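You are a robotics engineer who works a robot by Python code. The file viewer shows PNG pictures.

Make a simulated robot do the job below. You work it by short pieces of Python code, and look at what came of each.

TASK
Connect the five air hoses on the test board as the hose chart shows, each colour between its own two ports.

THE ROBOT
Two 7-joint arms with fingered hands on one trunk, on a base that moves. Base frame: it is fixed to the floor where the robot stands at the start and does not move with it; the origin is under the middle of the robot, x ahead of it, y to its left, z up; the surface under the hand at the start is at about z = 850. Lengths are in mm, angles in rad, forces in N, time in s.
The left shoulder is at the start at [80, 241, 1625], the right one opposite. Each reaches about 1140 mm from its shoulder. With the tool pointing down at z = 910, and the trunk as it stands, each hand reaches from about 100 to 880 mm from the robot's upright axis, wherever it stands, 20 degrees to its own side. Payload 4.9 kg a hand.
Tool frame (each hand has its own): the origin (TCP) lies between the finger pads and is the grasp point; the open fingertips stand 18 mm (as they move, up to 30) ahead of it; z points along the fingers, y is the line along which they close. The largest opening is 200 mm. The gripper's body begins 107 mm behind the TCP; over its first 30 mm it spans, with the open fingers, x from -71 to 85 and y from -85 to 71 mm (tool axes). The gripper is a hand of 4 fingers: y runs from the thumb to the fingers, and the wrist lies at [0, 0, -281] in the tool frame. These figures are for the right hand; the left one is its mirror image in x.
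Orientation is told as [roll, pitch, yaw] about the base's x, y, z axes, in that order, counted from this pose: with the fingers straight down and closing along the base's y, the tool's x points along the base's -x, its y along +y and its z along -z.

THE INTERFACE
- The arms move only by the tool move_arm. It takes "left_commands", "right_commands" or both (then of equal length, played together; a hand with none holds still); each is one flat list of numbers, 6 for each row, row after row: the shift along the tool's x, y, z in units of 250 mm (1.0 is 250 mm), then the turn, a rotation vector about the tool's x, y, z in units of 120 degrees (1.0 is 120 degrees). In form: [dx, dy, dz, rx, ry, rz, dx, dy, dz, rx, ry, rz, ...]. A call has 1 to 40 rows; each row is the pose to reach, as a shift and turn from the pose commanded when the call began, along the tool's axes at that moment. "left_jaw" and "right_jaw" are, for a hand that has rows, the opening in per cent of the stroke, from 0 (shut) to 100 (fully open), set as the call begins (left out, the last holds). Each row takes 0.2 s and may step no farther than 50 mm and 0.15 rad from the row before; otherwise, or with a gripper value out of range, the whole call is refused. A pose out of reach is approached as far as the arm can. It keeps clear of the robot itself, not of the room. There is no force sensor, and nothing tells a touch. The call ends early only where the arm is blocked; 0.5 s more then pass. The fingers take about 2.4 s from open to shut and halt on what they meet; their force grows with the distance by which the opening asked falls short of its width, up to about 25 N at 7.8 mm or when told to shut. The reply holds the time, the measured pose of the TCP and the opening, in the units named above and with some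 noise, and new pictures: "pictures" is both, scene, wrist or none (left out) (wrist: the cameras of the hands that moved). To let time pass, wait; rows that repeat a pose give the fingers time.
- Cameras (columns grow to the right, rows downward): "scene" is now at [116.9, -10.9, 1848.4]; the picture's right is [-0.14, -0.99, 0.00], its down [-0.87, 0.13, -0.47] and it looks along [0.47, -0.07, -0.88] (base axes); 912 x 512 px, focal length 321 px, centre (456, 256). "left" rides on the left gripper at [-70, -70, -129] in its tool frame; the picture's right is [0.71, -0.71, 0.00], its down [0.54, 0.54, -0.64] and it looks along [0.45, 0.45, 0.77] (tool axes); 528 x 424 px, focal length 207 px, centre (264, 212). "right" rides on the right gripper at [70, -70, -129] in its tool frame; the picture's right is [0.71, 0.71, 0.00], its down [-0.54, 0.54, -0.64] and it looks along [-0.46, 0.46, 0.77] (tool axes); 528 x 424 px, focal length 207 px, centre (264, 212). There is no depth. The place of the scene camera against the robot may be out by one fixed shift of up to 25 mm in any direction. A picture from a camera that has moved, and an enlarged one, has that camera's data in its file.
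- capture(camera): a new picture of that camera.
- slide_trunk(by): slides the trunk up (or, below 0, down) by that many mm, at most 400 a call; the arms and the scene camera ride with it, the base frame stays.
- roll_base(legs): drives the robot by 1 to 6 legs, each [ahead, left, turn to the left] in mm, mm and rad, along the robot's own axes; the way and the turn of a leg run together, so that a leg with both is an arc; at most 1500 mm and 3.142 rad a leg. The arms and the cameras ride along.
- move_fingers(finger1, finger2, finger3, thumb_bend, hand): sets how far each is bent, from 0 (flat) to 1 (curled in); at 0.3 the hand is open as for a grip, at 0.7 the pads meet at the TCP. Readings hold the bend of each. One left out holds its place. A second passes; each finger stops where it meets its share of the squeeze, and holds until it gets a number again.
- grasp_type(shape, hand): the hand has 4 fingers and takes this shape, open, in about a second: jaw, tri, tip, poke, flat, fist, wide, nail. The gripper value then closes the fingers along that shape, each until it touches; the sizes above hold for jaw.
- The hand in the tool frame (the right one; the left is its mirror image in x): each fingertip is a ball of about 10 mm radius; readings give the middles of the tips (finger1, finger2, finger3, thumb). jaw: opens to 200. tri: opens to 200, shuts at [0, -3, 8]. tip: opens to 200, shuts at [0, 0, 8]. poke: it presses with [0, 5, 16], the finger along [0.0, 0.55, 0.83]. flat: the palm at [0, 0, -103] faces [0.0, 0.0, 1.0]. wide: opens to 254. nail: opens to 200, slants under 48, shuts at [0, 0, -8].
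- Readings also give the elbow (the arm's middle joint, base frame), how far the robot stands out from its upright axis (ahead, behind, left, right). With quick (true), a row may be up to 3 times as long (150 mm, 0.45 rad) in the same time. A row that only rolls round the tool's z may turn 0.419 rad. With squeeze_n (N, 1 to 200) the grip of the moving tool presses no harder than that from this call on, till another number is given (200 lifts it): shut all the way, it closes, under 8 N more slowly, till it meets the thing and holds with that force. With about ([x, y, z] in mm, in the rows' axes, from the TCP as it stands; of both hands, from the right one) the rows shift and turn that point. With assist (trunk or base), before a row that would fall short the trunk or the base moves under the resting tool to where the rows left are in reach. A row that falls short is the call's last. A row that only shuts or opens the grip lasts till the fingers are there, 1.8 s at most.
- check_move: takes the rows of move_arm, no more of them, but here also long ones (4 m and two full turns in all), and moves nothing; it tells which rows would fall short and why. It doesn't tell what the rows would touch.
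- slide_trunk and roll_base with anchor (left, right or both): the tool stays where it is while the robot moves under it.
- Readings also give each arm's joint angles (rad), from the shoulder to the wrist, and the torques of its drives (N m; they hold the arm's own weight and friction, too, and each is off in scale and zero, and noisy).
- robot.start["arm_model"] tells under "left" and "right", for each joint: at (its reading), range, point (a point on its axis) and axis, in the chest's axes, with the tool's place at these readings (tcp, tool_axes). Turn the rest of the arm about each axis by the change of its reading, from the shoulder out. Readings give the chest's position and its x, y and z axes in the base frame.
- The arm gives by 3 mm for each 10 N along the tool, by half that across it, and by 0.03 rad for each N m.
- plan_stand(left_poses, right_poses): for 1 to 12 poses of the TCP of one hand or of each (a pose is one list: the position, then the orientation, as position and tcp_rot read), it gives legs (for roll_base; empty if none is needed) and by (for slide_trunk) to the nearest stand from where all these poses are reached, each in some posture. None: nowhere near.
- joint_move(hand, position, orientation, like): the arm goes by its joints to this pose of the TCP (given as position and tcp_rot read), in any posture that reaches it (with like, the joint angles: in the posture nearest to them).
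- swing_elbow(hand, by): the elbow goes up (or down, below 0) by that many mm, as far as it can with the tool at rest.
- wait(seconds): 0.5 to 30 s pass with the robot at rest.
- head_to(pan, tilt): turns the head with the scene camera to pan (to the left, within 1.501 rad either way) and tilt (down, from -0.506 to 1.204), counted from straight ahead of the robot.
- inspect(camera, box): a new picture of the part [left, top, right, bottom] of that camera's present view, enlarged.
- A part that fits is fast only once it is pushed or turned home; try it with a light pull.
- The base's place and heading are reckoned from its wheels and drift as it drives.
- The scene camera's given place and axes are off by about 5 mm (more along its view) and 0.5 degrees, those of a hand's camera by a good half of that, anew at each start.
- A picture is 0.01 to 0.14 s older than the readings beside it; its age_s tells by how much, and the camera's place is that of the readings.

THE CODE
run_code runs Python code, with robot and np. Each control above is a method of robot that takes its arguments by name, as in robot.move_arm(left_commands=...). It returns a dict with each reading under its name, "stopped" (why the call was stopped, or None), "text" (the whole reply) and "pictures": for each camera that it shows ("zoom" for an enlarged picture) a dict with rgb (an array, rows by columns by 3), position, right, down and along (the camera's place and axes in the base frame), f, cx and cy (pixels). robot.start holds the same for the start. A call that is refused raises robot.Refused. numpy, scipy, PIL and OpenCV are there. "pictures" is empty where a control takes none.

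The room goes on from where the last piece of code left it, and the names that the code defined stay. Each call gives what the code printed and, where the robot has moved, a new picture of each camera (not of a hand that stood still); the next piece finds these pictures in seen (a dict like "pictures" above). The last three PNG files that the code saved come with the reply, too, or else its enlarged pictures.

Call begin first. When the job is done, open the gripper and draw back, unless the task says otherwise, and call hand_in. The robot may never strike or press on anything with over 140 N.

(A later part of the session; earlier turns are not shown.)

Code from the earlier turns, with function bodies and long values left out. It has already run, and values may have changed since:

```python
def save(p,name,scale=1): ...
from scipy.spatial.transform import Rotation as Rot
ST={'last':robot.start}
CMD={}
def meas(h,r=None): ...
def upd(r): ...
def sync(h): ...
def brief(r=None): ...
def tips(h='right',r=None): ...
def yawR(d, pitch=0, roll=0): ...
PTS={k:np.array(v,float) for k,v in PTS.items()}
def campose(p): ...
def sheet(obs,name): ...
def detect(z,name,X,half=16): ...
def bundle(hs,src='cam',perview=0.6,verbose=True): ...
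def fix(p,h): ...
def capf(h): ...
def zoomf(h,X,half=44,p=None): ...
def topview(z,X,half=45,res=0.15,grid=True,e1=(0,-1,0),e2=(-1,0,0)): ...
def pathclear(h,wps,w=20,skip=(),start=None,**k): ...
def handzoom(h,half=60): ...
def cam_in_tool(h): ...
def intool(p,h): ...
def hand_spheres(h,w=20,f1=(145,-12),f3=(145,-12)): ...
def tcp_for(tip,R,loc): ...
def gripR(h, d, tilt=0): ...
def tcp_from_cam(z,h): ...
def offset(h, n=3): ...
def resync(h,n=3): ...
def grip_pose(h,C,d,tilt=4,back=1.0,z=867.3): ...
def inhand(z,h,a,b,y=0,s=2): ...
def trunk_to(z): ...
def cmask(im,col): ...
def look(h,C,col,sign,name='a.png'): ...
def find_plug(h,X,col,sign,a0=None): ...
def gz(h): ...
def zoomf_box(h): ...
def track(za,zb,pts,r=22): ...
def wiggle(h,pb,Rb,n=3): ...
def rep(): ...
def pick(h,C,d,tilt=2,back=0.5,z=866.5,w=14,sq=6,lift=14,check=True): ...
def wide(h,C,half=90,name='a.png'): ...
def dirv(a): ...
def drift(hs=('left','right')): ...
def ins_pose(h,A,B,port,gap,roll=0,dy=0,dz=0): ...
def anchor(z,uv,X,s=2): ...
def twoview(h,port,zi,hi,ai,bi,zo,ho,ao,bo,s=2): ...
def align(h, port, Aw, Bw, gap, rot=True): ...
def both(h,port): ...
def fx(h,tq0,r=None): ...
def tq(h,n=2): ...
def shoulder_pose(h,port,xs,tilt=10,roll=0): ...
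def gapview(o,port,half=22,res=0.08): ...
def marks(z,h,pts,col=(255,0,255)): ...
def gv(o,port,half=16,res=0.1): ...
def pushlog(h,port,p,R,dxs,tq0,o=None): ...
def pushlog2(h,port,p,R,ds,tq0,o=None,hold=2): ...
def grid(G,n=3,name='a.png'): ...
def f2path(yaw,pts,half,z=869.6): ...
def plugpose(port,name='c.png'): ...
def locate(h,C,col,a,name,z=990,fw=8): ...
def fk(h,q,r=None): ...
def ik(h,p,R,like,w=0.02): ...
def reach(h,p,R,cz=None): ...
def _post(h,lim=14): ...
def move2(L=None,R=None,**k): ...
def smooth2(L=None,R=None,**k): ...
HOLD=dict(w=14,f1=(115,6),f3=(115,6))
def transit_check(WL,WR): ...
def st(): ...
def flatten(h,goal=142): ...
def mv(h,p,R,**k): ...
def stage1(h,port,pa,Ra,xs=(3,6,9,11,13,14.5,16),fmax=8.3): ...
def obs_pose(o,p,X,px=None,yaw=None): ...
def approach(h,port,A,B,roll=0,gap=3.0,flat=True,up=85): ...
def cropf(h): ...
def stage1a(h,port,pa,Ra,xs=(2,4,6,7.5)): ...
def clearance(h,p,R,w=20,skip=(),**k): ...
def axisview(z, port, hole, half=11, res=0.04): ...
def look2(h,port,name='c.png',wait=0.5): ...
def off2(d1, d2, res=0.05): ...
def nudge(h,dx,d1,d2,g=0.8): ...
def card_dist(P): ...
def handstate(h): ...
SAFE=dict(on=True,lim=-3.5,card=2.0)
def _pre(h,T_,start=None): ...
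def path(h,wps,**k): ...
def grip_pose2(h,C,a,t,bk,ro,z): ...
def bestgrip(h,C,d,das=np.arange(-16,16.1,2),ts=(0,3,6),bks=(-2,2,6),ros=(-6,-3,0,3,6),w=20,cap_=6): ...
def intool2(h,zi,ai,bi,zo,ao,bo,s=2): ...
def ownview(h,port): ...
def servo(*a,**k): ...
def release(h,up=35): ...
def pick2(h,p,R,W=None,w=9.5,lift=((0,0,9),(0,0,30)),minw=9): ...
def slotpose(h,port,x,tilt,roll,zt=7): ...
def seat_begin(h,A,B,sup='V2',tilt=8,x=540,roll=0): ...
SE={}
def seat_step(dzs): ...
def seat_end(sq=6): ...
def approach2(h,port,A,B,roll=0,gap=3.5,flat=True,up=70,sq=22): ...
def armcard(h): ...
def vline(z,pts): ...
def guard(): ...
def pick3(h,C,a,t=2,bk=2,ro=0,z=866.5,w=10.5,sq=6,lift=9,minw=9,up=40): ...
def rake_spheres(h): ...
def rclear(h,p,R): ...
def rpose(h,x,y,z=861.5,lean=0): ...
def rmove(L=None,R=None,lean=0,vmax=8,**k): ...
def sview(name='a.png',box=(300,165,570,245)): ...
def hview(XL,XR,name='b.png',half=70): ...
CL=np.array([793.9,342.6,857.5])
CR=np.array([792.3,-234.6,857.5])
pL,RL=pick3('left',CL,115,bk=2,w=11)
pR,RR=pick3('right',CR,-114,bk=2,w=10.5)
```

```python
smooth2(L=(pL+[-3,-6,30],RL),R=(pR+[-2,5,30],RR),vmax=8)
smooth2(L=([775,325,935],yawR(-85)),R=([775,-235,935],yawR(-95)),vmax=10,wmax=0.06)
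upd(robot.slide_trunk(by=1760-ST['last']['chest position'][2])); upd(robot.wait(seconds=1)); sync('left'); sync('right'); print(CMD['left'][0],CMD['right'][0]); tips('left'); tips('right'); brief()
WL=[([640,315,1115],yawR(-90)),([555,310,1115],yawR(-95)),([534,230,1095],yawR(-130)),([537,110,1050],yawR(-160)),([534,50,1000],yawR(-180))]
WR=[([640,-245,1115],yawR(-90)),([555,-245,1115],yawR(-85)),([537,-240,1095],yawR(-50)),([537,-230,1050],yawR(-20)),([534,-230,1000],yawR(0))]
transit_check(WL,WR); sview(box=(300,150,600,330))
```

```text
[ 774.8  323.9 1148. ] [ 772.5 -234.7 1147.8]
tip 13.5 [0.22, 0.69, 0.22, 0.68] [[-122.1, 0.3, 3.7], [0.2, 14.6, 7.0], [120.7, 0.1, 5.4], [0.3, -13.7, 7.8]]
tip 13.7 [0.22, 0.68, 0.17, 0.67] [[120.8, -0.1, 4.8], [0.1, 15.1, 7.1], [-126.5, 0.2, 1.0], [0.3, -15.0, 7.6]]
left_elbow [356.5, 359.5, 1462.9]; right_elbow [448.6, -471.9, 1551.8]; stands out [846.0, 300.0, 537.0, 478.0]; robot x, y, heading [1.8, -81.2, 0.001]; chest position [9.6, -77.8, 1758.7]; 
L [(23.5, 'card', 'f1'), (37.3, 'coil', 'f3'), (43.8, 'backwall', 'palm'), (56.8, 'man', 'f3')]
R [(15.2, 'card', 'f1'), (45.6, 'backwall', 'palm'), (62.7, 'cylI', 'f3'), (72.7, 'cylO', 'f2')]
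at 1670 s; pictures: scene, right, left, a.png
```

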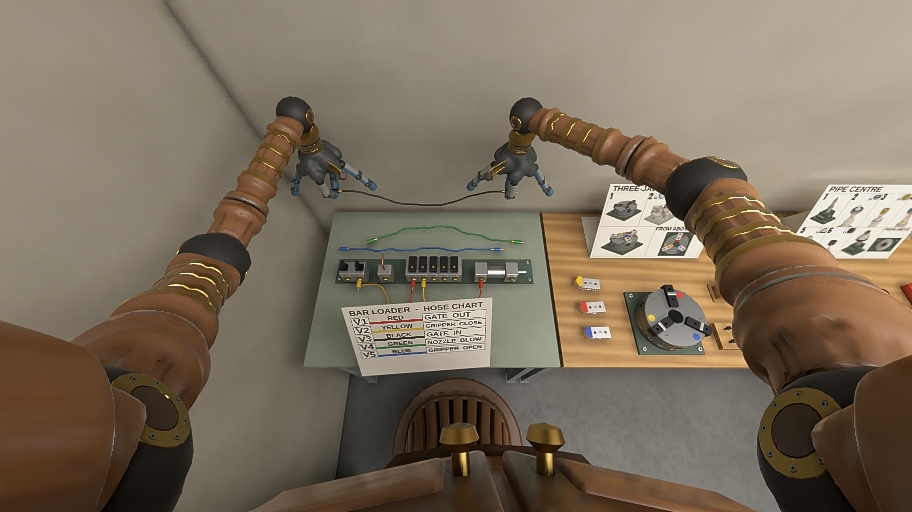

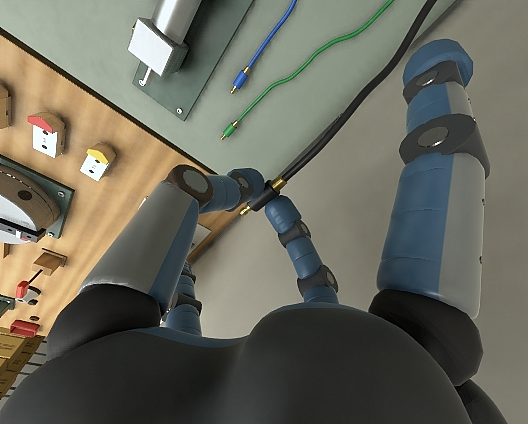

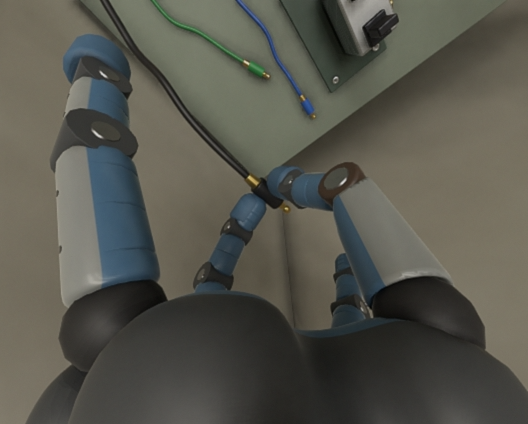

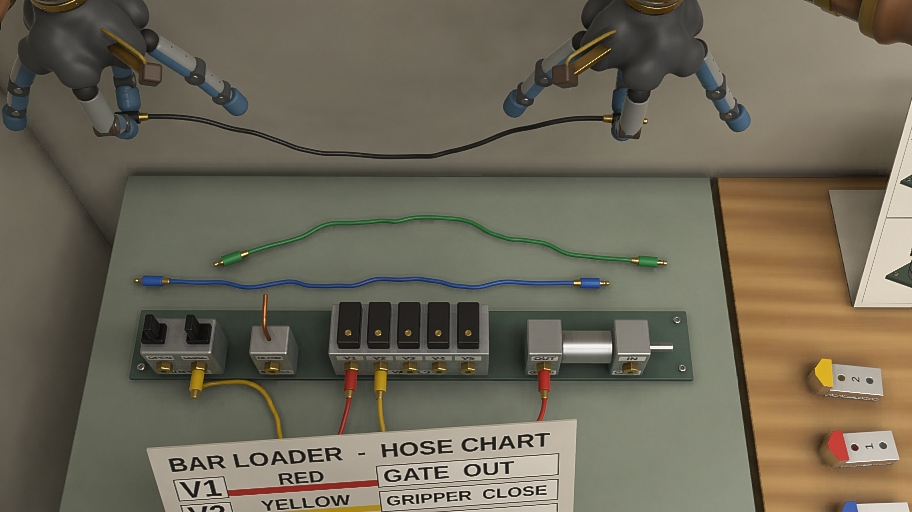

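```python
for l,r_ in list(zip(WL,WR))[:3]:
    smooth2(L=l,R=r_,vmax=14,wmax=0.07); print(ST['last']['left_elbow'],ST['last']['left_gripper_width'],ST['last']['right_gripper_width'])
upd(robot.wait(seconds=1)); sview(box=(300,170,600,350))
```

```text
[218.4, 351.1, 1373.6] 13.5 13.6
[141.1, 318.8, 1340.6] 13.4 13.6
[124.7, 328.6, 1343.6] 13.0 13.6
at 1682 s; pictures: scene, right, left, a.png
```

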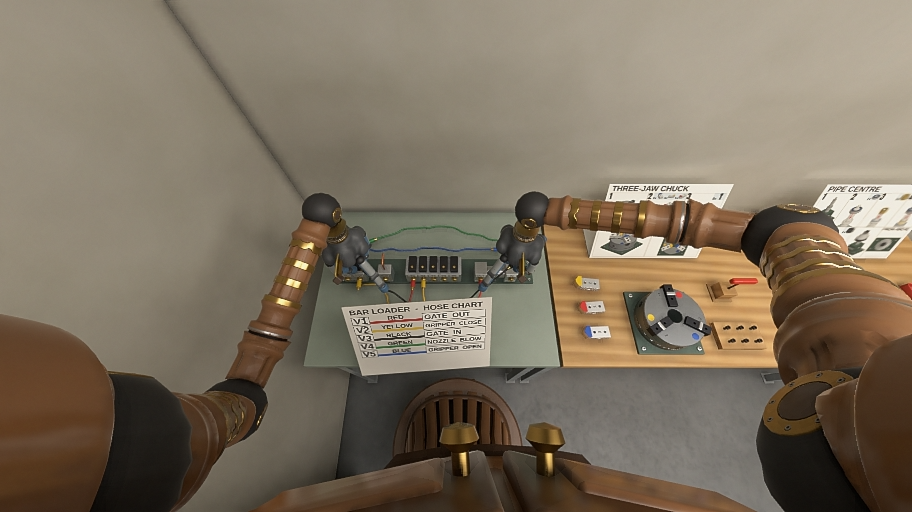

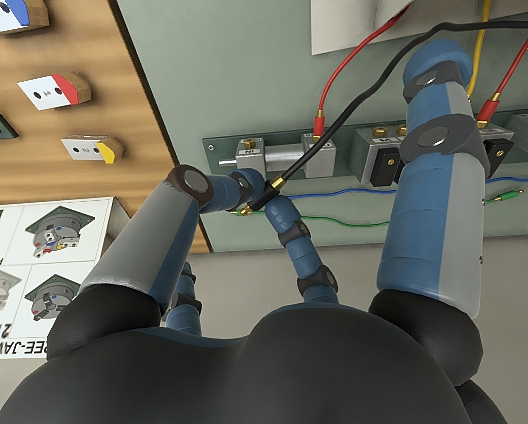

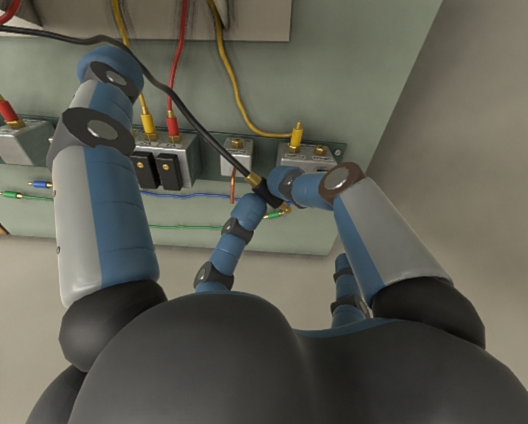

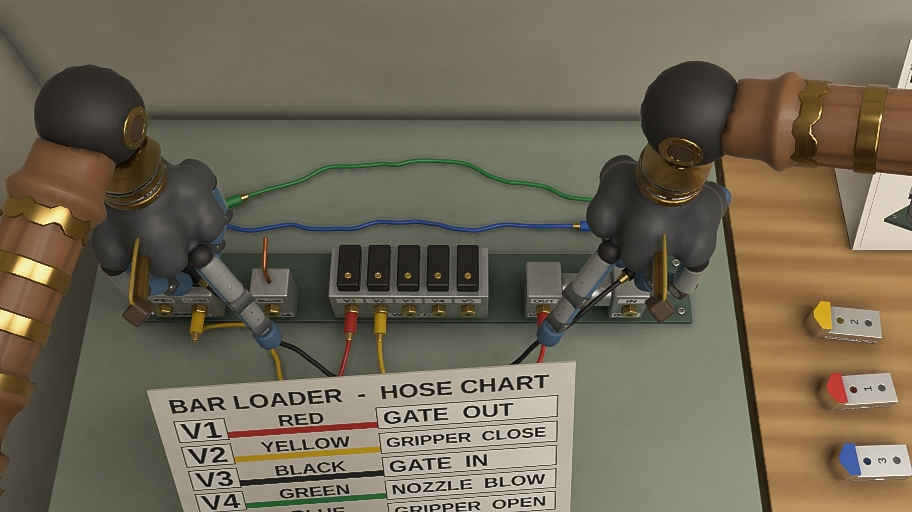

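```python
for l,r_ in list(zip(WL,WR))[3:]:
    smooth2(L=l,R=r_,vmax=12,wmax=0.06); print(ST['last']['left_elbow'],ST['last']['left_gripper_width'],ST['last']['right_gripper_width'])
upd(robot.wait(seconds=1)); sview(box=(300,170,600,350))
```

```text
[172.2, 319.1, 1349.6] 13.0 13.6
[207.1, 308.6, 1352.4] 13.0 13.6
at 1690 s; pictures: scene, right, left, a.png
```

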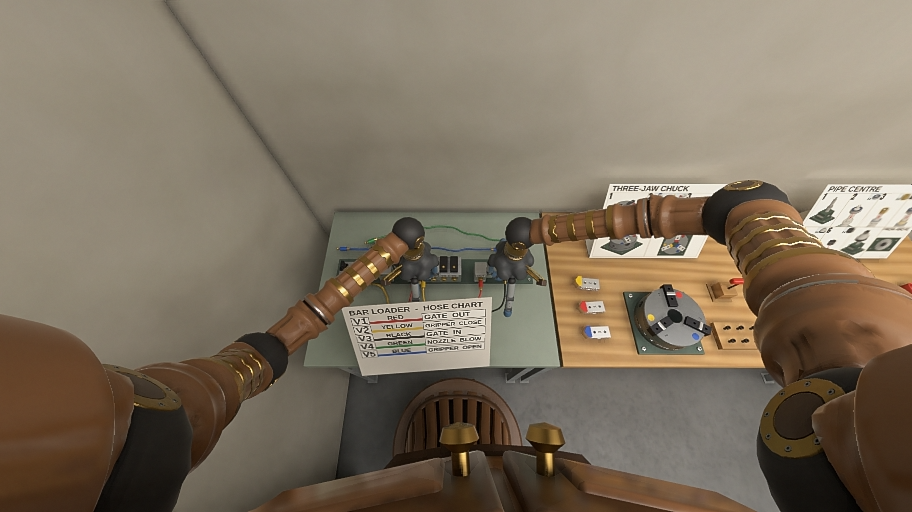

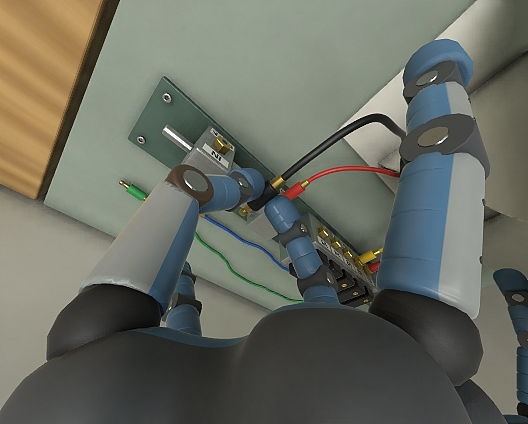

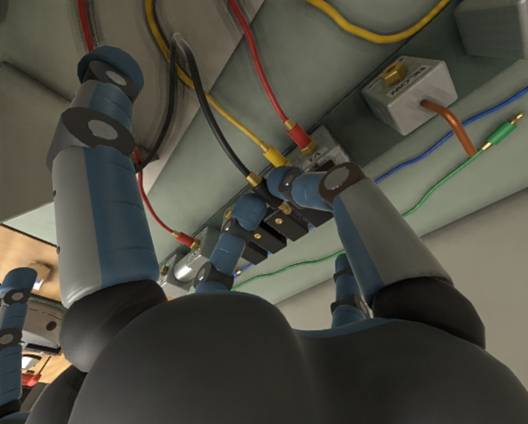

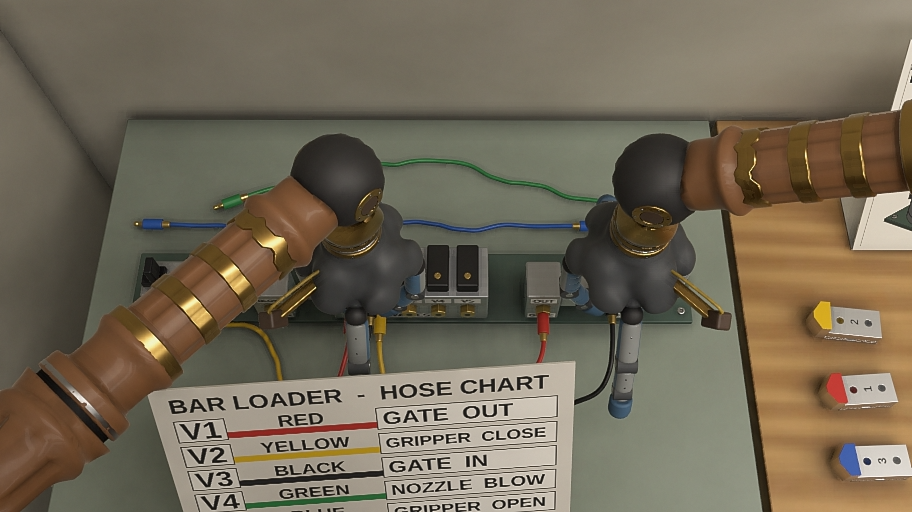

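```python
zl=gz('left'); zr=gz('right'); save(zl,'a.png',2); save(zr,'b.png',2); tips('left'); tips('right')
```

```text
tip 13.0 [0.26, 0.69, 0.22, 0.68] [[-115.1, -0.2, 5.9], [0.0, 14.0, 7.2], [120.7, 0.1, 5.4], [-0.5, -14.6, 7.8]]
tip 13.6 [0.22, 0.69, 0.17, 0.67] [[120.8, -0.1, 4.8], [0.1, 15.1, 7.1], [-126.5, 0.2, 1.0], [0.3, -15.0, 7.6]]
at 1690 s; pictures: a.png, b.png
```

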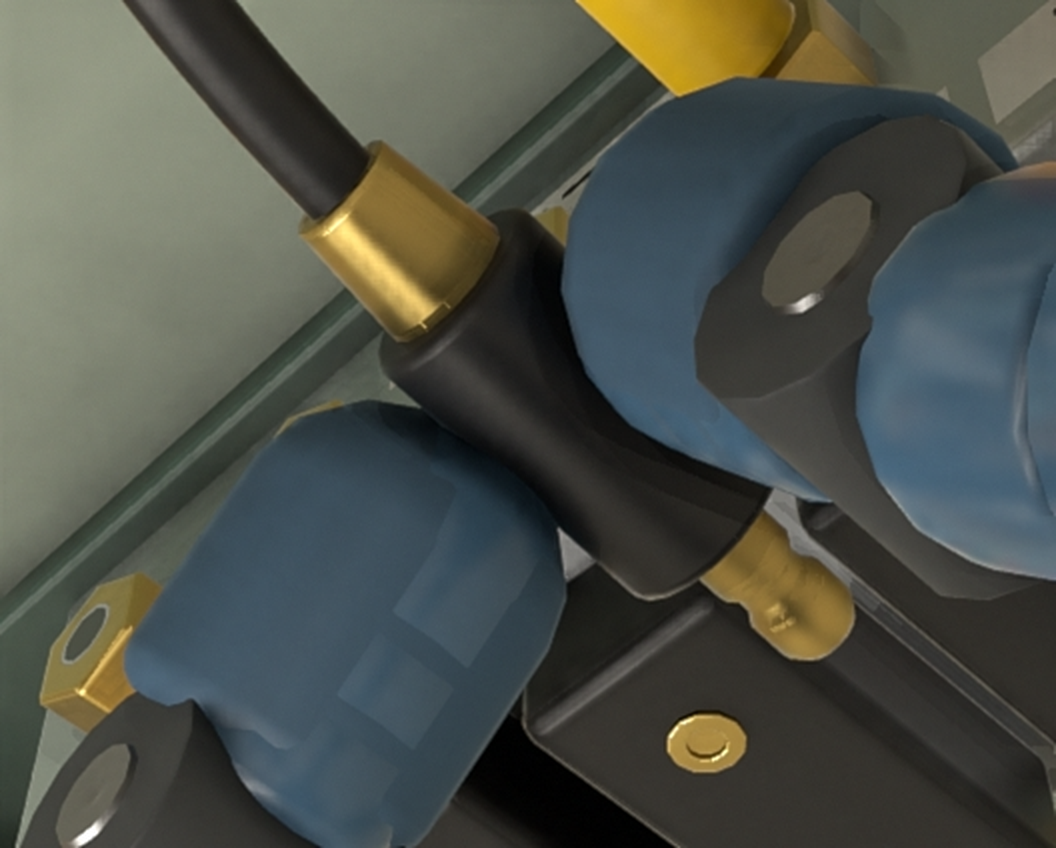

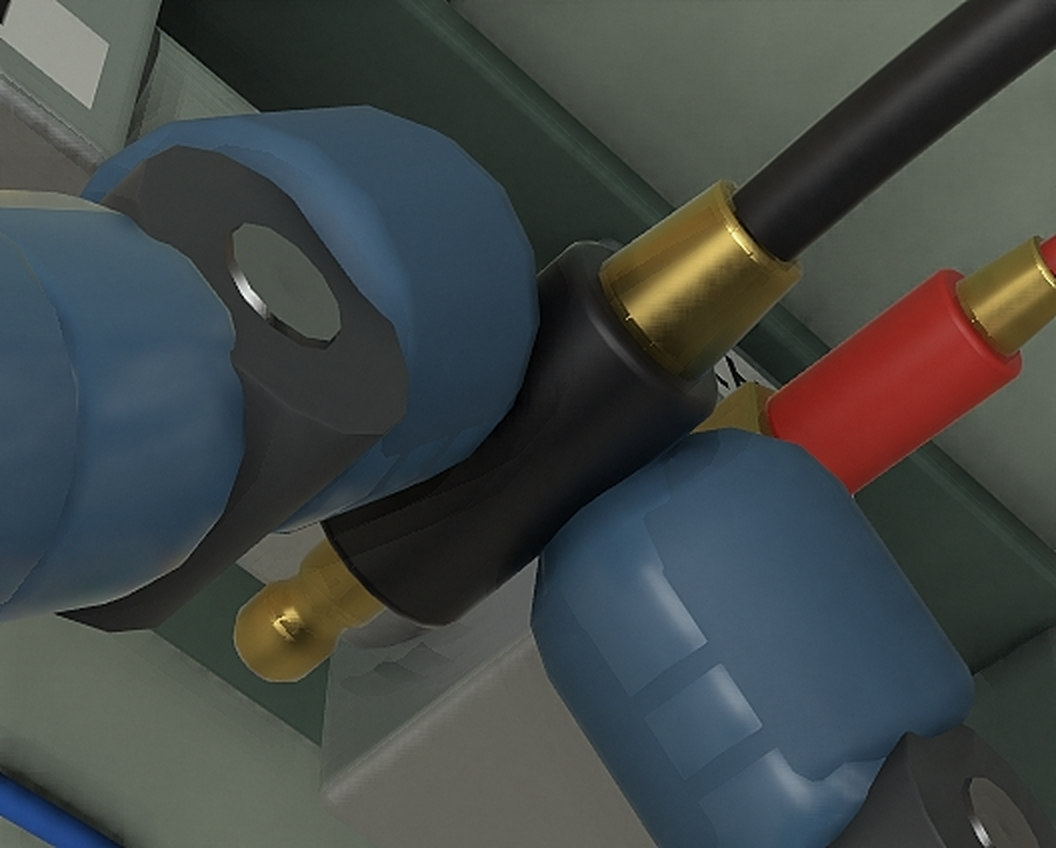

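```python
AL,BL=inhand(zl,'left',(803,610),(342,192)); AR,BR=inhand(zr,'right',(285,630),(762,225))
for h,A,B,sup in (('left',AL,BL,'V2'),('left',AL,BL,'V1'),('right',AR,BR,'OUT')):
  for tilt in (8,12):
    d=A-B; yaw0=-180 if h=='left' else 0
    w=yawR(yaw0)@d; R=yawR(yaw0-np.degrees(np.arctan2(w[1],w[0])),pitch=-tilt)
    M=B+d*(-B[0]/d[0]); x=min(540,572.0-3.5-abs(A[0])); p=np.array([x,PTS[sup][1],911.0])-R@M
    print(h,sup,tilt,p,clearance(h,p+[0,0,-6],R,**handstate(h))[:4])
```

```text
left A [25.93  0.    9.93] B [-20.86   0.    13.73] len 46.9 nipple-up deg 4.6
right A [-25.55   0.     9.75] B [21.65  0.   11.83] len 47.2 nipple-up deg 2.5
left V2 8 [538.32  49.91 922.92] [(-2.5, 'coil', 'f3'), (-1.7, 'plugV2', 'th'), (-0.5, 'man', 'f3'), (3.6, 'plugV1', 'th')]
left V2 12 [537.5   49.91 922.77] [(-2.8, 'coil', 'f3'), (-1.8, 'plugV2', 'th'), (0.9, 'man', 'f3'), (3.5, 'plugV1', 'th')]
left V1 8 [538.32  86.9  922.92] [(-2.5, 'coil', 'f3'), (-1.7, 'plugV1', 'th'), (-0.5, 'man', 'f3'), (3.5, 'plugV2', 'f2')]
left V1 12 [537.5   86.9  922.77] [(-2.8, 'coil', 'f3'), (-1.8, 'plugV1', 'th'), (0.9, 'man', 'f3'), (3.4, 'plugV2', 'f2')]
right OUT 8 [ 538.49 -157.09  921.77] [(-1.7, 'plugOUT', 'f2'), (12.8, 'hexOUT', 'f2'), (17.1, 'cylO', 'f3'), (29.2, 'barrel', 'th')]
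right OUT 12 [ 537.74 -157.09  921.64] [(-1.7, 'plugOUT', 'f2'), (13.0, 'hexOUT', 'f2'), (18.1, 'cylO', 'f3'), (25.4, 'table', 'f1')]
at 1690 s; pictures: none, as the robot has not moved
```

```python
def hs_now(h):
    ft=np.array(ST['last'][h+'_fingertips']); return dict(w=max(8,abs(ft[1][1]-ft[3][1])-18),f1=(abs(ft[0][0]),ft[0][2]),f3=(abs(ft[2][0]),ft[2][2]))
for tilt in (8,12,16):
  for x in (534,538,542):
    R=yawR(-180,pitch=-tilt); p=np.array([x,49.9,911.])-R@[0,0,12]; print(tilt,x,clearance('left',p+[0,0,-6],R,**hs_now('left'))[:5])
seat_begin('left',AL,BL,'V2',tilt=10,x=542); seat_step([-1.5,-3.5,-5,-6])
```

```text
8 534 [(-5.1, 'coil', 'f3'), (-1.8, 'plugV2', 'th'), (-0.8, 'man', 'f3'), (3.6, 'plugV1', 'th'), (18.7, 'hexV2', 'th')]
8 538 [(-2.4, 'coil', 'f3'), (-1.8, 'plugV2', 'th'), (2.5, 'man', 'f3'), (3.6, 'plugV1', 'th'), (14.8, 'hexV2', 'th')]
8 542 [(-1.8, 'plugV2', 'th'), (1.1, 'coil', 'f3'), (3.6, 'plugV1', 'th'), (5.5, 'man', 'f3'), (10.9, 'hexV2', 'th')]
12 534 [(-4.6, 'coil', 'f3'), (-1.8, 'plugV2', 'th'), (1.8, 'man', 'f3'), (3.4, 'plugV1', 'th'), (19.0, 'hexV2', 'th')]
12 538 [(-1.8, 'plugV2', 'th'), (-1.3, 'coil', 'f3'), (3.4, 'plugV1', 'th'), (4.6, 'man', 'f3'), (15.1, 'hexV2', 'th')]
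12 542 [(-1.8, 'plugV2', 'th'), (2.4, 'coil', 'f3'), (3.4, 'plugV1', 'th'), (7.9, 'man', 'f3'), (11.2, 'hexV2', 'th')]
16 534 [(-2.9, 'coil', 'f3'), (-1.8, 'plugV2', 'th'), (3.3, 'plugV1', 'th'), (7.9, 'man', 'f3'), (18.6, 'table', 'f1')]
16 538 [(-1.8, 'plugV2', 'th'), (0.7, 'coil', 'f3'), (3.3, 'plugV1', 'th'), (9.4, 'man', 'f3'), (15.3, 'hexV2', 'th')]
16 542 [(-1.8, 'plugV2', 'th'), (3.3, 'plugV1', 'th'), (3.9, 'coil', 'f3'), (11.4, 'hexV2', 'th'), (11.5, 'man', 'f3')]
mid [ 0.    0.   12.04] x 542
left at [540.4  49.8 925. ] err [ 0.49 -0.11  0.15] rerr [-3. -5.  0.] elbow [180.9, 295.9, 1340.5] q [ 1.15  0.41 -1.94  1.46  0.27 -1.18 -0.81]
-1.5 [1.89 0.69 0.05] [ 0.  -0.1 -1.1]
tip 13.5 [0.12, 0.68, 0.12, 0.67] [[-135.8, -0.5, -4.3], [0.1, 14.8, 7.1], [135.4, -0.6, -5.2], [-0.2, -15.3, 7.1]]
-3.5 [ 1.59  0.19 -1.15] [ 0.4  0.6 -2. ]
tip 13.6 [0.12, 0.69, 0.12, 0.67] [[-135.8, -0.5, -4.3], [0.1, 14.8, 7.1], [135.3, -0.1, -5.0], [-0.2, -15.3, 7.1]]
-5 [ 1.19  0.49 -3.65] [ 1.   0.4 -4.6]
tip 13.9 [0.12, 0.69, 0.12, 0.67] [[-135.8, -0.5, -4.3], [0.1, 14.8, 7.1], [135.3, -0.1, -5.0], [-0.2, -15.3, 7.1]]
-6 [ 1.19  0.19 -4.85] [ 0.8  0.1 -5.8]
tip 13.9 [0.12, 0.69, 0.12, 0.67] [[-135.8, -0.5, -4.3], [0.1, 14.8, 7.1], [135.3, -0.1, -5.0], [-0.2, -15.3, 7.1]]
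at 1700 s; pictures: scene, left, a.png
```

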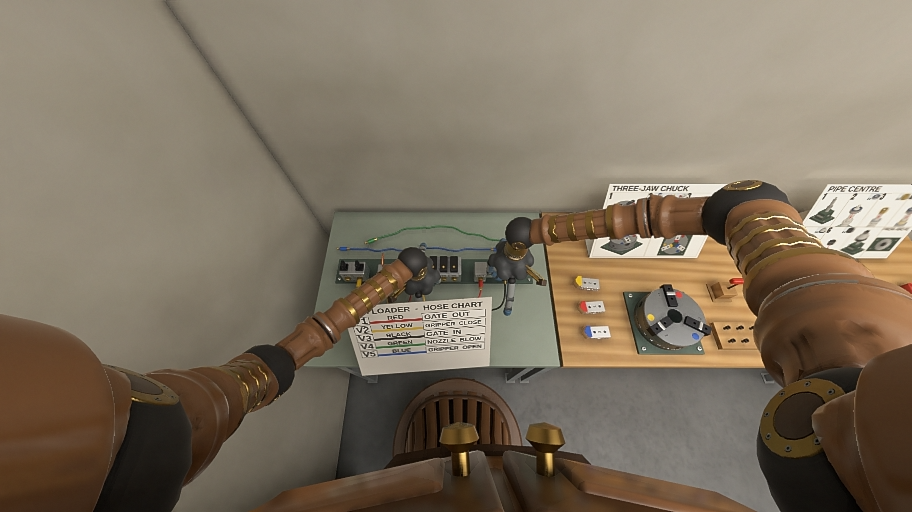

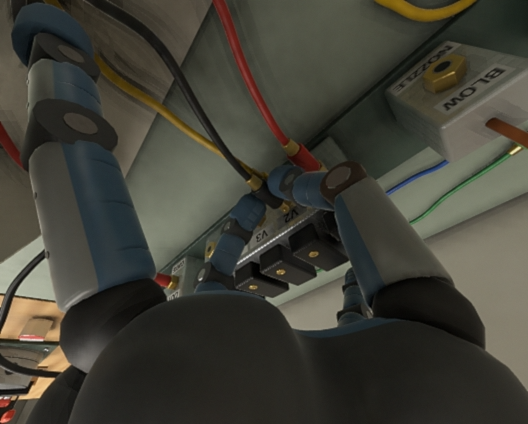

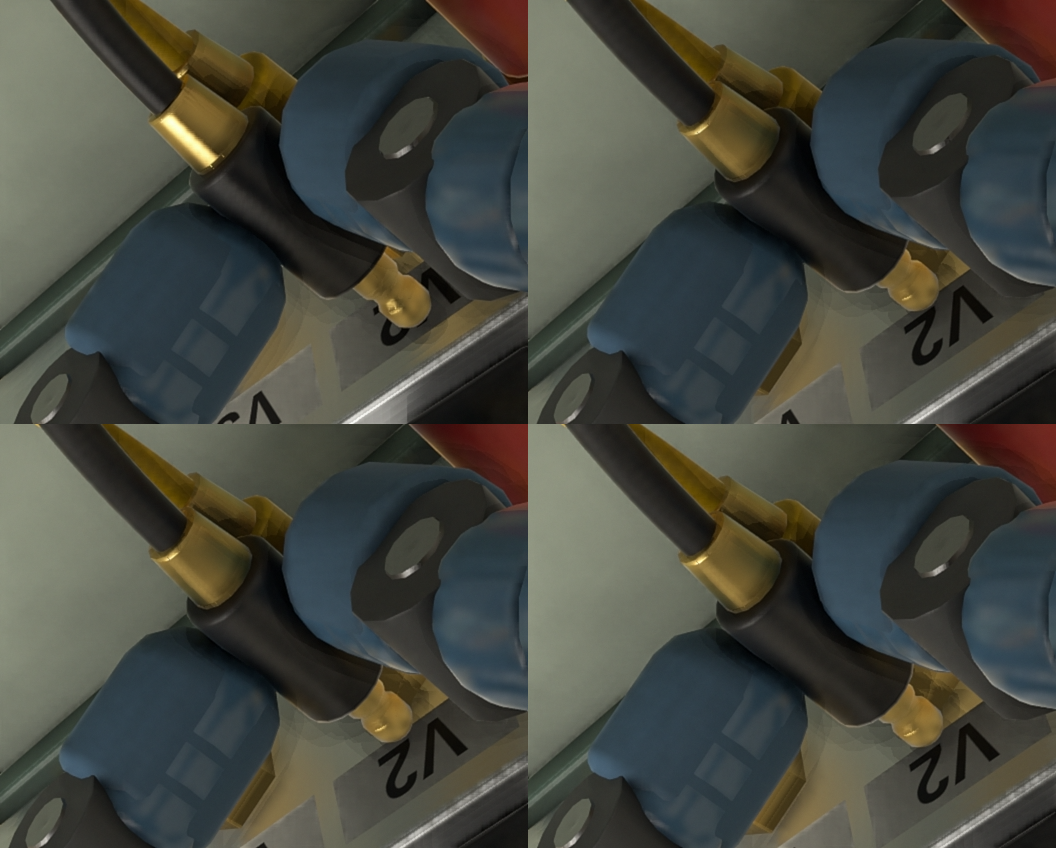

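```python
seat_step([-7.3]); 
po,Ro=obs_pose('right',[560,-205,1005],PTS['V3']-[15,0,-15]); print(po,np.degrees(Rot.from_matrix(Ro@yawR(0).T).as_rotvec()),pathclear('right',[(po,Ro)],**HOLD))
h='left'; p,R=SE['p'],SE['R']; SAFE['on']=False
try: z0=CMD[h][0]; path(h,[(z0+[0,0,0.7],R),(z0+[0,0,3],R),(p+[0,0,32],R)],step=7,squeeze_n=6,hold=1,verbose=False)
finally: SAFE['on']=True
smooth2(R=(po,Ro),vmax=10,wmax=0.05); upd(robot.wait(seconds=0.5)); tips(h); tips('right')
def lookheld(h):
    o='right' if h=='left' else 'left'; zi=gz(h); pm,Rm=meas(h); zo=zoomf(o,pm+Rm@[0,0,20],44); save(zi,'a.png',2); save(zo,'b.png',2); return zi,zo
zi,zo=lookheld('left')
```

```text
-7.3 [ 1.09  0.39 -6.55] [-0.3  0.  -3.7]
tip 13.9 [0.12, 0.68, 0.12, 0.67] [[-135.8, -0.5, -4.3], [0.1, 14.8, 7.1], [135.3, -0.1, -5.0], [-0.2, -15.3, 7.1]]
[ 560. -205. 1005.] [19.55 -2.02  2.41] [(54.3, 'card', 'palm'), (59.6, 'cylI', 'th'), (65.9, 'cylO', 'th'), (71.0, 'barrel', 'th')]
tip 10.7 [0.26, 0.68, 0.27, 0.68] [[-114.8, 0.1, 5.9], [1.8, 15.5, 8.4], [114.6, -0.6, 6.2], [0.1, -14.4, 8.1]]
tip 13.7 [0.26, 0.69, 0.17, 0.67] [[116.8, 0.5, 5.6], [0.1, 15.1, 7.1], [-126.5, 0.2, 1.0], [0.3, -15.0, 7.6]]
at 1707 s; pictures: scene, right, left, a.png, b.png
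```

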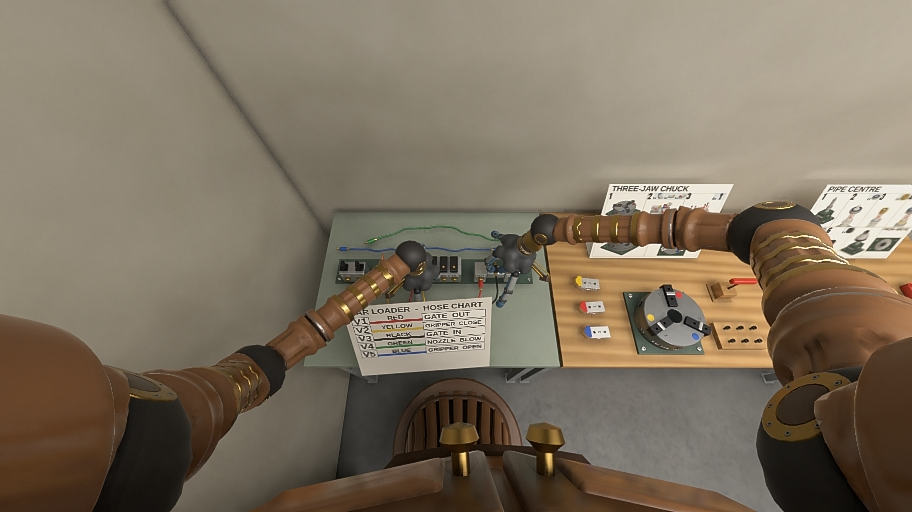

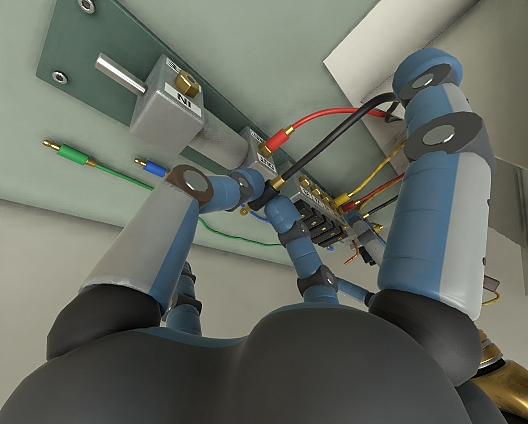

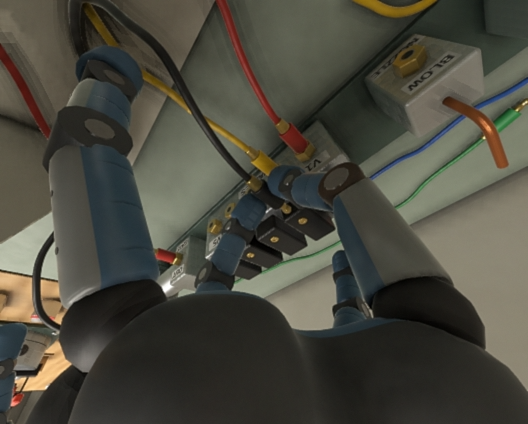

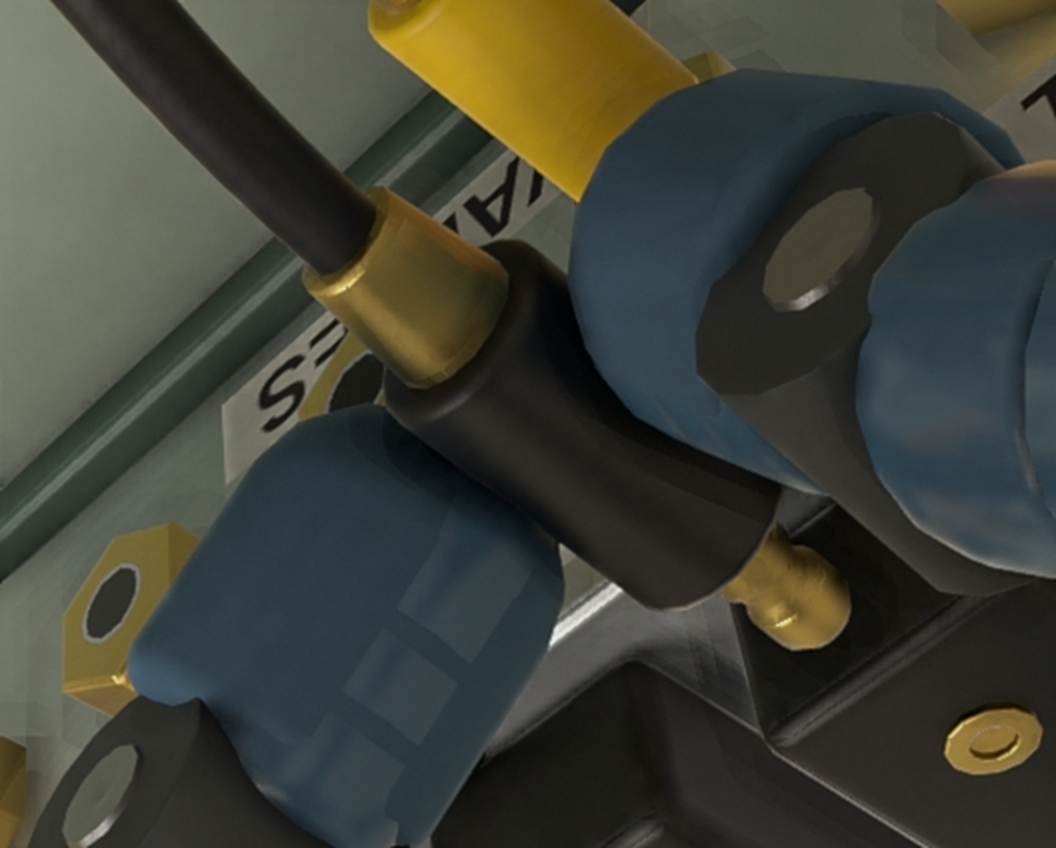

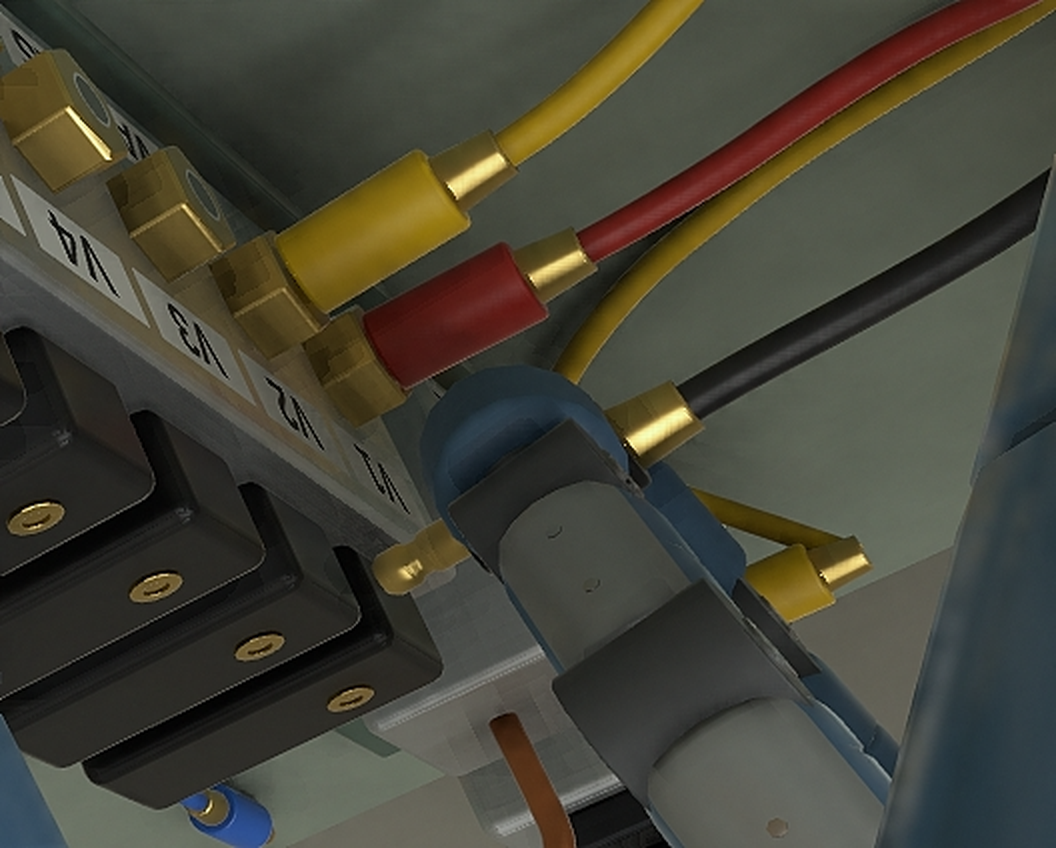

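```python
A,B=intool2('left',zi,(801,600),(346,238),zo,(399,570),(687,403))
for ro in (0,10,15,20):
    p,R=ins_pose('left',A,B,'V3',3.5,roll=ro); print(ro,p,np.degrees(Rot.from_matrix(R@yawR(-180).T).as_rotvec()), pathclear('left',[(p,R),(p+[12,0,0],R)],12,f1=(115,6),start=(p+[0,0,60],R)))
def handgap(L=None,R=None):
    P={}
    for h,T_ in (('left',L or CMD['left']),('right',R or CMD['right'])):
        S,nm=hand_spheres(h,**handstate(h)); P[h]=(np.array(T_[0])+S[:,:3]@T_[1].T,S[:,3],nm)
    D=np.linalg.norm(P['left'][0][:,None]-P['right'][0][None],axis=2)-P['left'][1][:,None]-P['right'][1][None]; i,j=np.unravel_index(D.argmin(),D.shape); return round(float(D.min()),1),str(P['left'][2][i]),str(P['right'][2][j])
p,R=ins_pose('left',A,B,'V3',3.5,roll=18); print(handgap(L=(p,R)),handgap(L=(p+[0,0,70],R)))
```

```text
A [26.92  0.67 12.42] [0.1, 0.1] B [-19.93  -0.33   7.98] [0.4, 0.4] 47.06642430914216
0 [527.17  12.96 905.82] [ 0.   -5.41  1.22] [(-3.7, 'plugV2', 'th'), (3.4, 'coil', 'f3'), (12.0, 'hexV3', 'f2'), (12.1, 'hexV4', 'f2')]
10 [527.17  11.25 905.69] [ 9.99 -5.5   0.75] [(-0.7, 'plugV2', 'th'), (3.0, 'coil', 'f3'), (11.9, 'hexV4', 'f2'), (12.0, 'hexV3', 'f2')]
15 [527.17  10.42 905.51] [14.99 -5.53  0.51] [(1.1, 'plugV2', 'th'), (2.2, 'coil', 'f3'), (10.7, 'card', 'cam'), (11.8, 'hexV4', 'f2')]
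20 [527.17   9.6  905.26] [19.98 -5.56  0.26] [(1.0, 'coil', 'f3'), (3.2, 'plugV2', 'th'), (9.2, 'card', 'cam'), (11.7, 'man', 'f3')]
(64.8, 'palm', 'f2') (58.8, 'palm', 'f2')
at 1707 s; pictures: none, as the robot has not moved
```

```python
seat_begin('left',A,B,'V2',tilt=9,x=541.5); seat_step([-1.5,-3.5,-5,-6.5]); save(zoomf('right',PTS['V2']+[-18,0,8],44),'b.png',2)
```

```text
mid [0.   0.1  9.87] x 541.5
left at [540.1  49.2 923.8] err [ 0.15 -0.81  1.05] rerr [-2. -1.  2.] elbow [181.8, 293.8, 1340.7] q [ 1.13  0.4  -1.92  1.44  0.28 -1.2  -0.81]
-1.5 [ 0.15  0.59 -1.35] [ 0.  -0.  -0.2]
tip 13.1 [0.12, 0.68, 0.12, 0.68] [[-135.2, -0.2, -5.1], [0.1, 15.1, 6.9], [134.6, 0.1, -4.6], [0.0, -15.8, 7.9]]
-3.5 [ 0.25  0.29 -3.55] [-0.4 -0.3 -0.6]
tip 12.1 [0.11, 0.68, 0.12, 0.68] [[-137.0, 0.1, -5.7], [0.1, 15.2, 7.7], [136.6, -0.5, -5.2], [0.0, -15.8, 7.9]]
-5 [-0.85 -0.31 -4.45] [ 0.3 -0.8 -2.9]
tip 12.2 [0.0, 0.68, 0.12, 0.67] [[-137.6, 0.9, -6.8], [0.1, 15.2, 7.7], [135.3, -0.2, -6.6], [0.0, -15.8, 7.9]]
-6.5 [-0.75  0.89 -5.55] [-0.  -0.1 -2.2]
tip 12.1 [0.0, 0.68, 0.12, 0.67] [[-137.6, 0.9, -6.8], [0.1, 15.2, 7.7], [135.3, -0.2, -6.6], [0.0, -15.4, 8.1]]
at 1717 s; pictures: scene, left, a.png, b.png
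```

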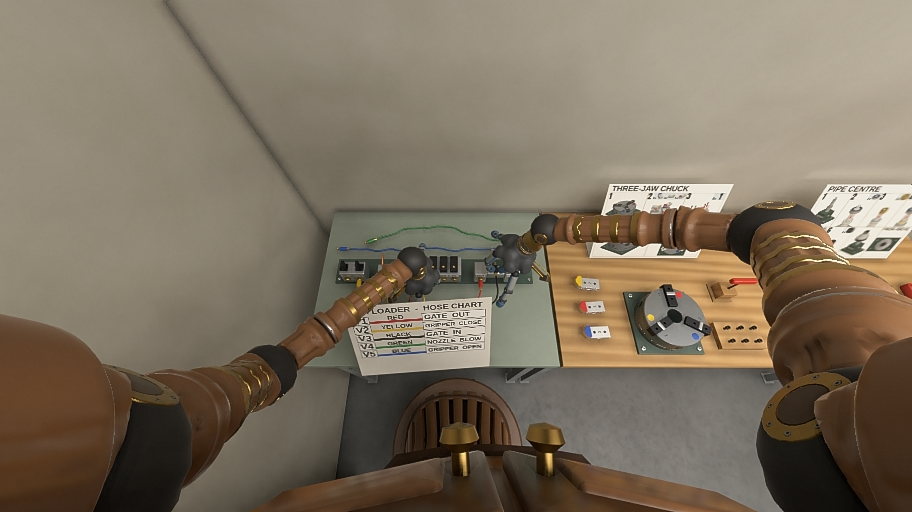

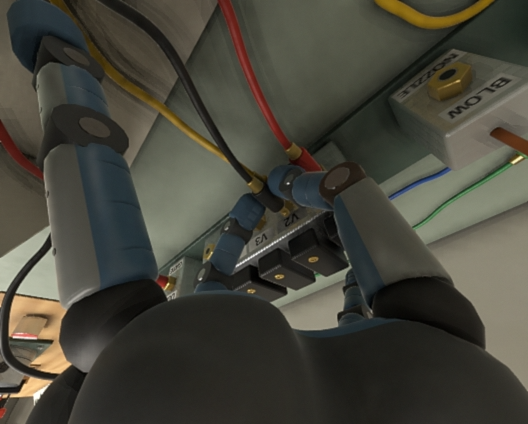

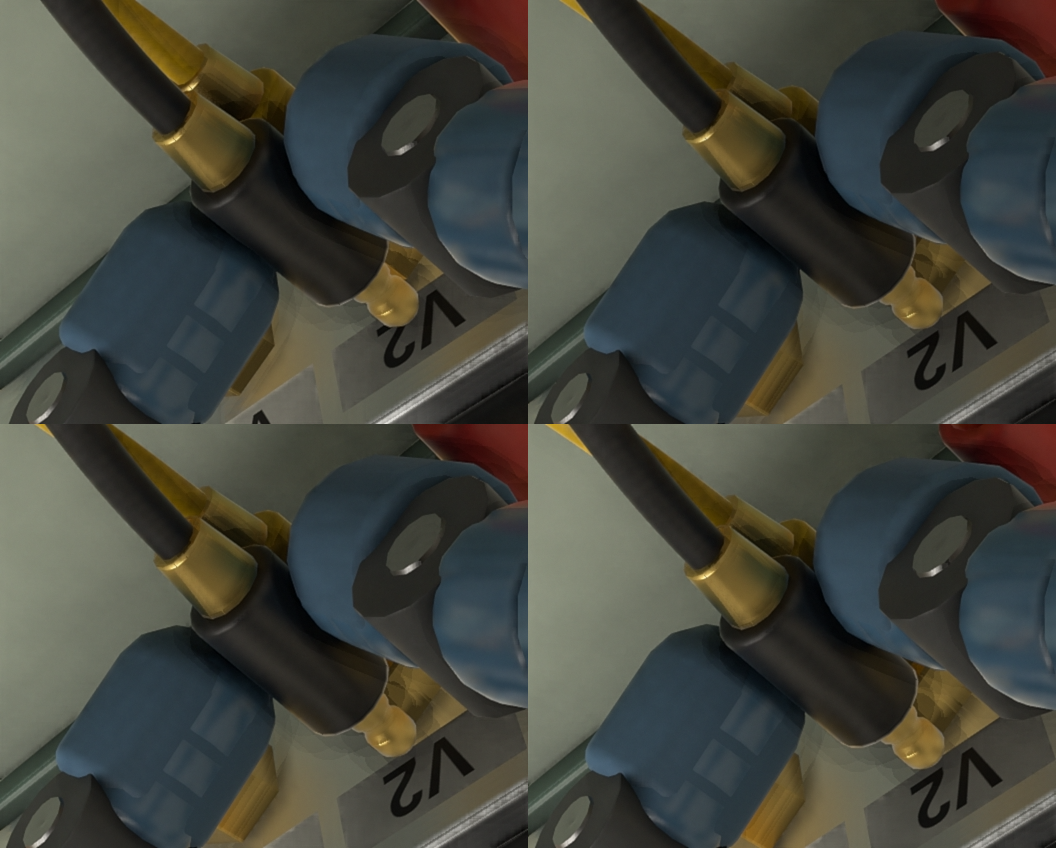

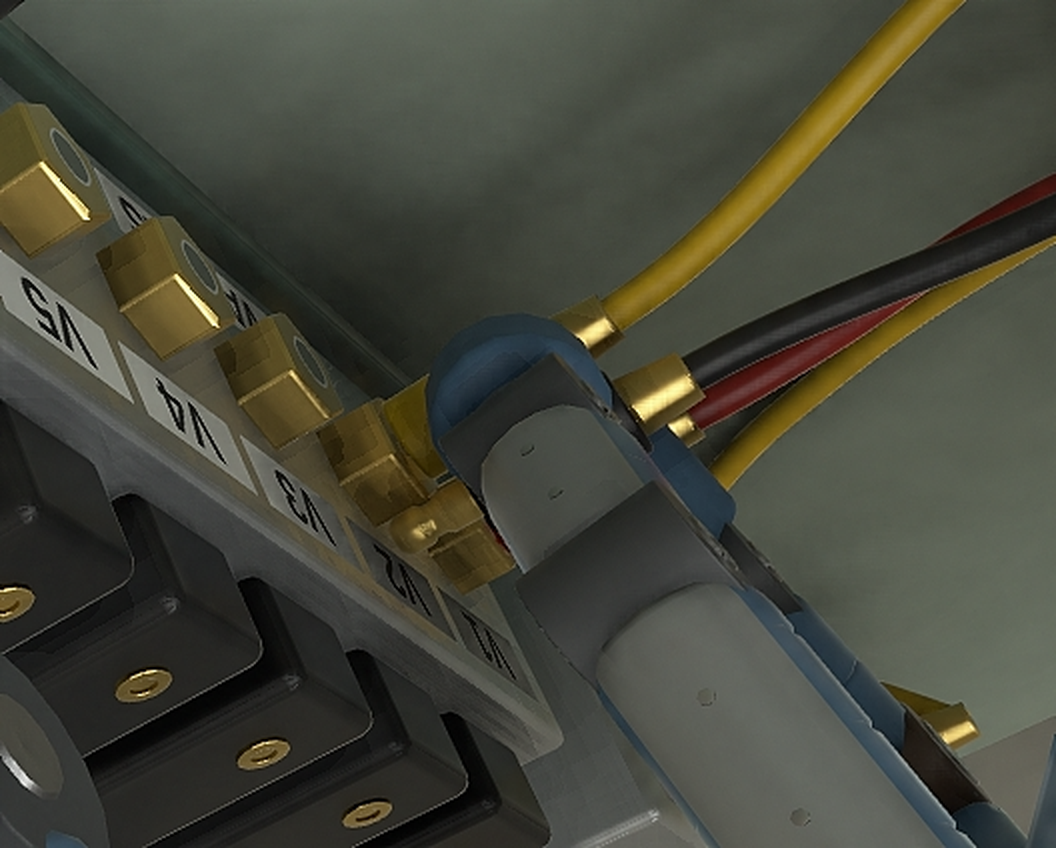

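```python
zi,zo=seat_end(sq=8)
```

```text
tip 11.4 [0.16, 0.69, 0.26, 0.68] [[-129.1, 0.0, -0.3], [1.3, 14.6, 7.4], [115.7, -0.4, 6.0], [0.0, -15.4, 8.1]]
at 1719 s; pictures: scene, left, a.png, b.png
```

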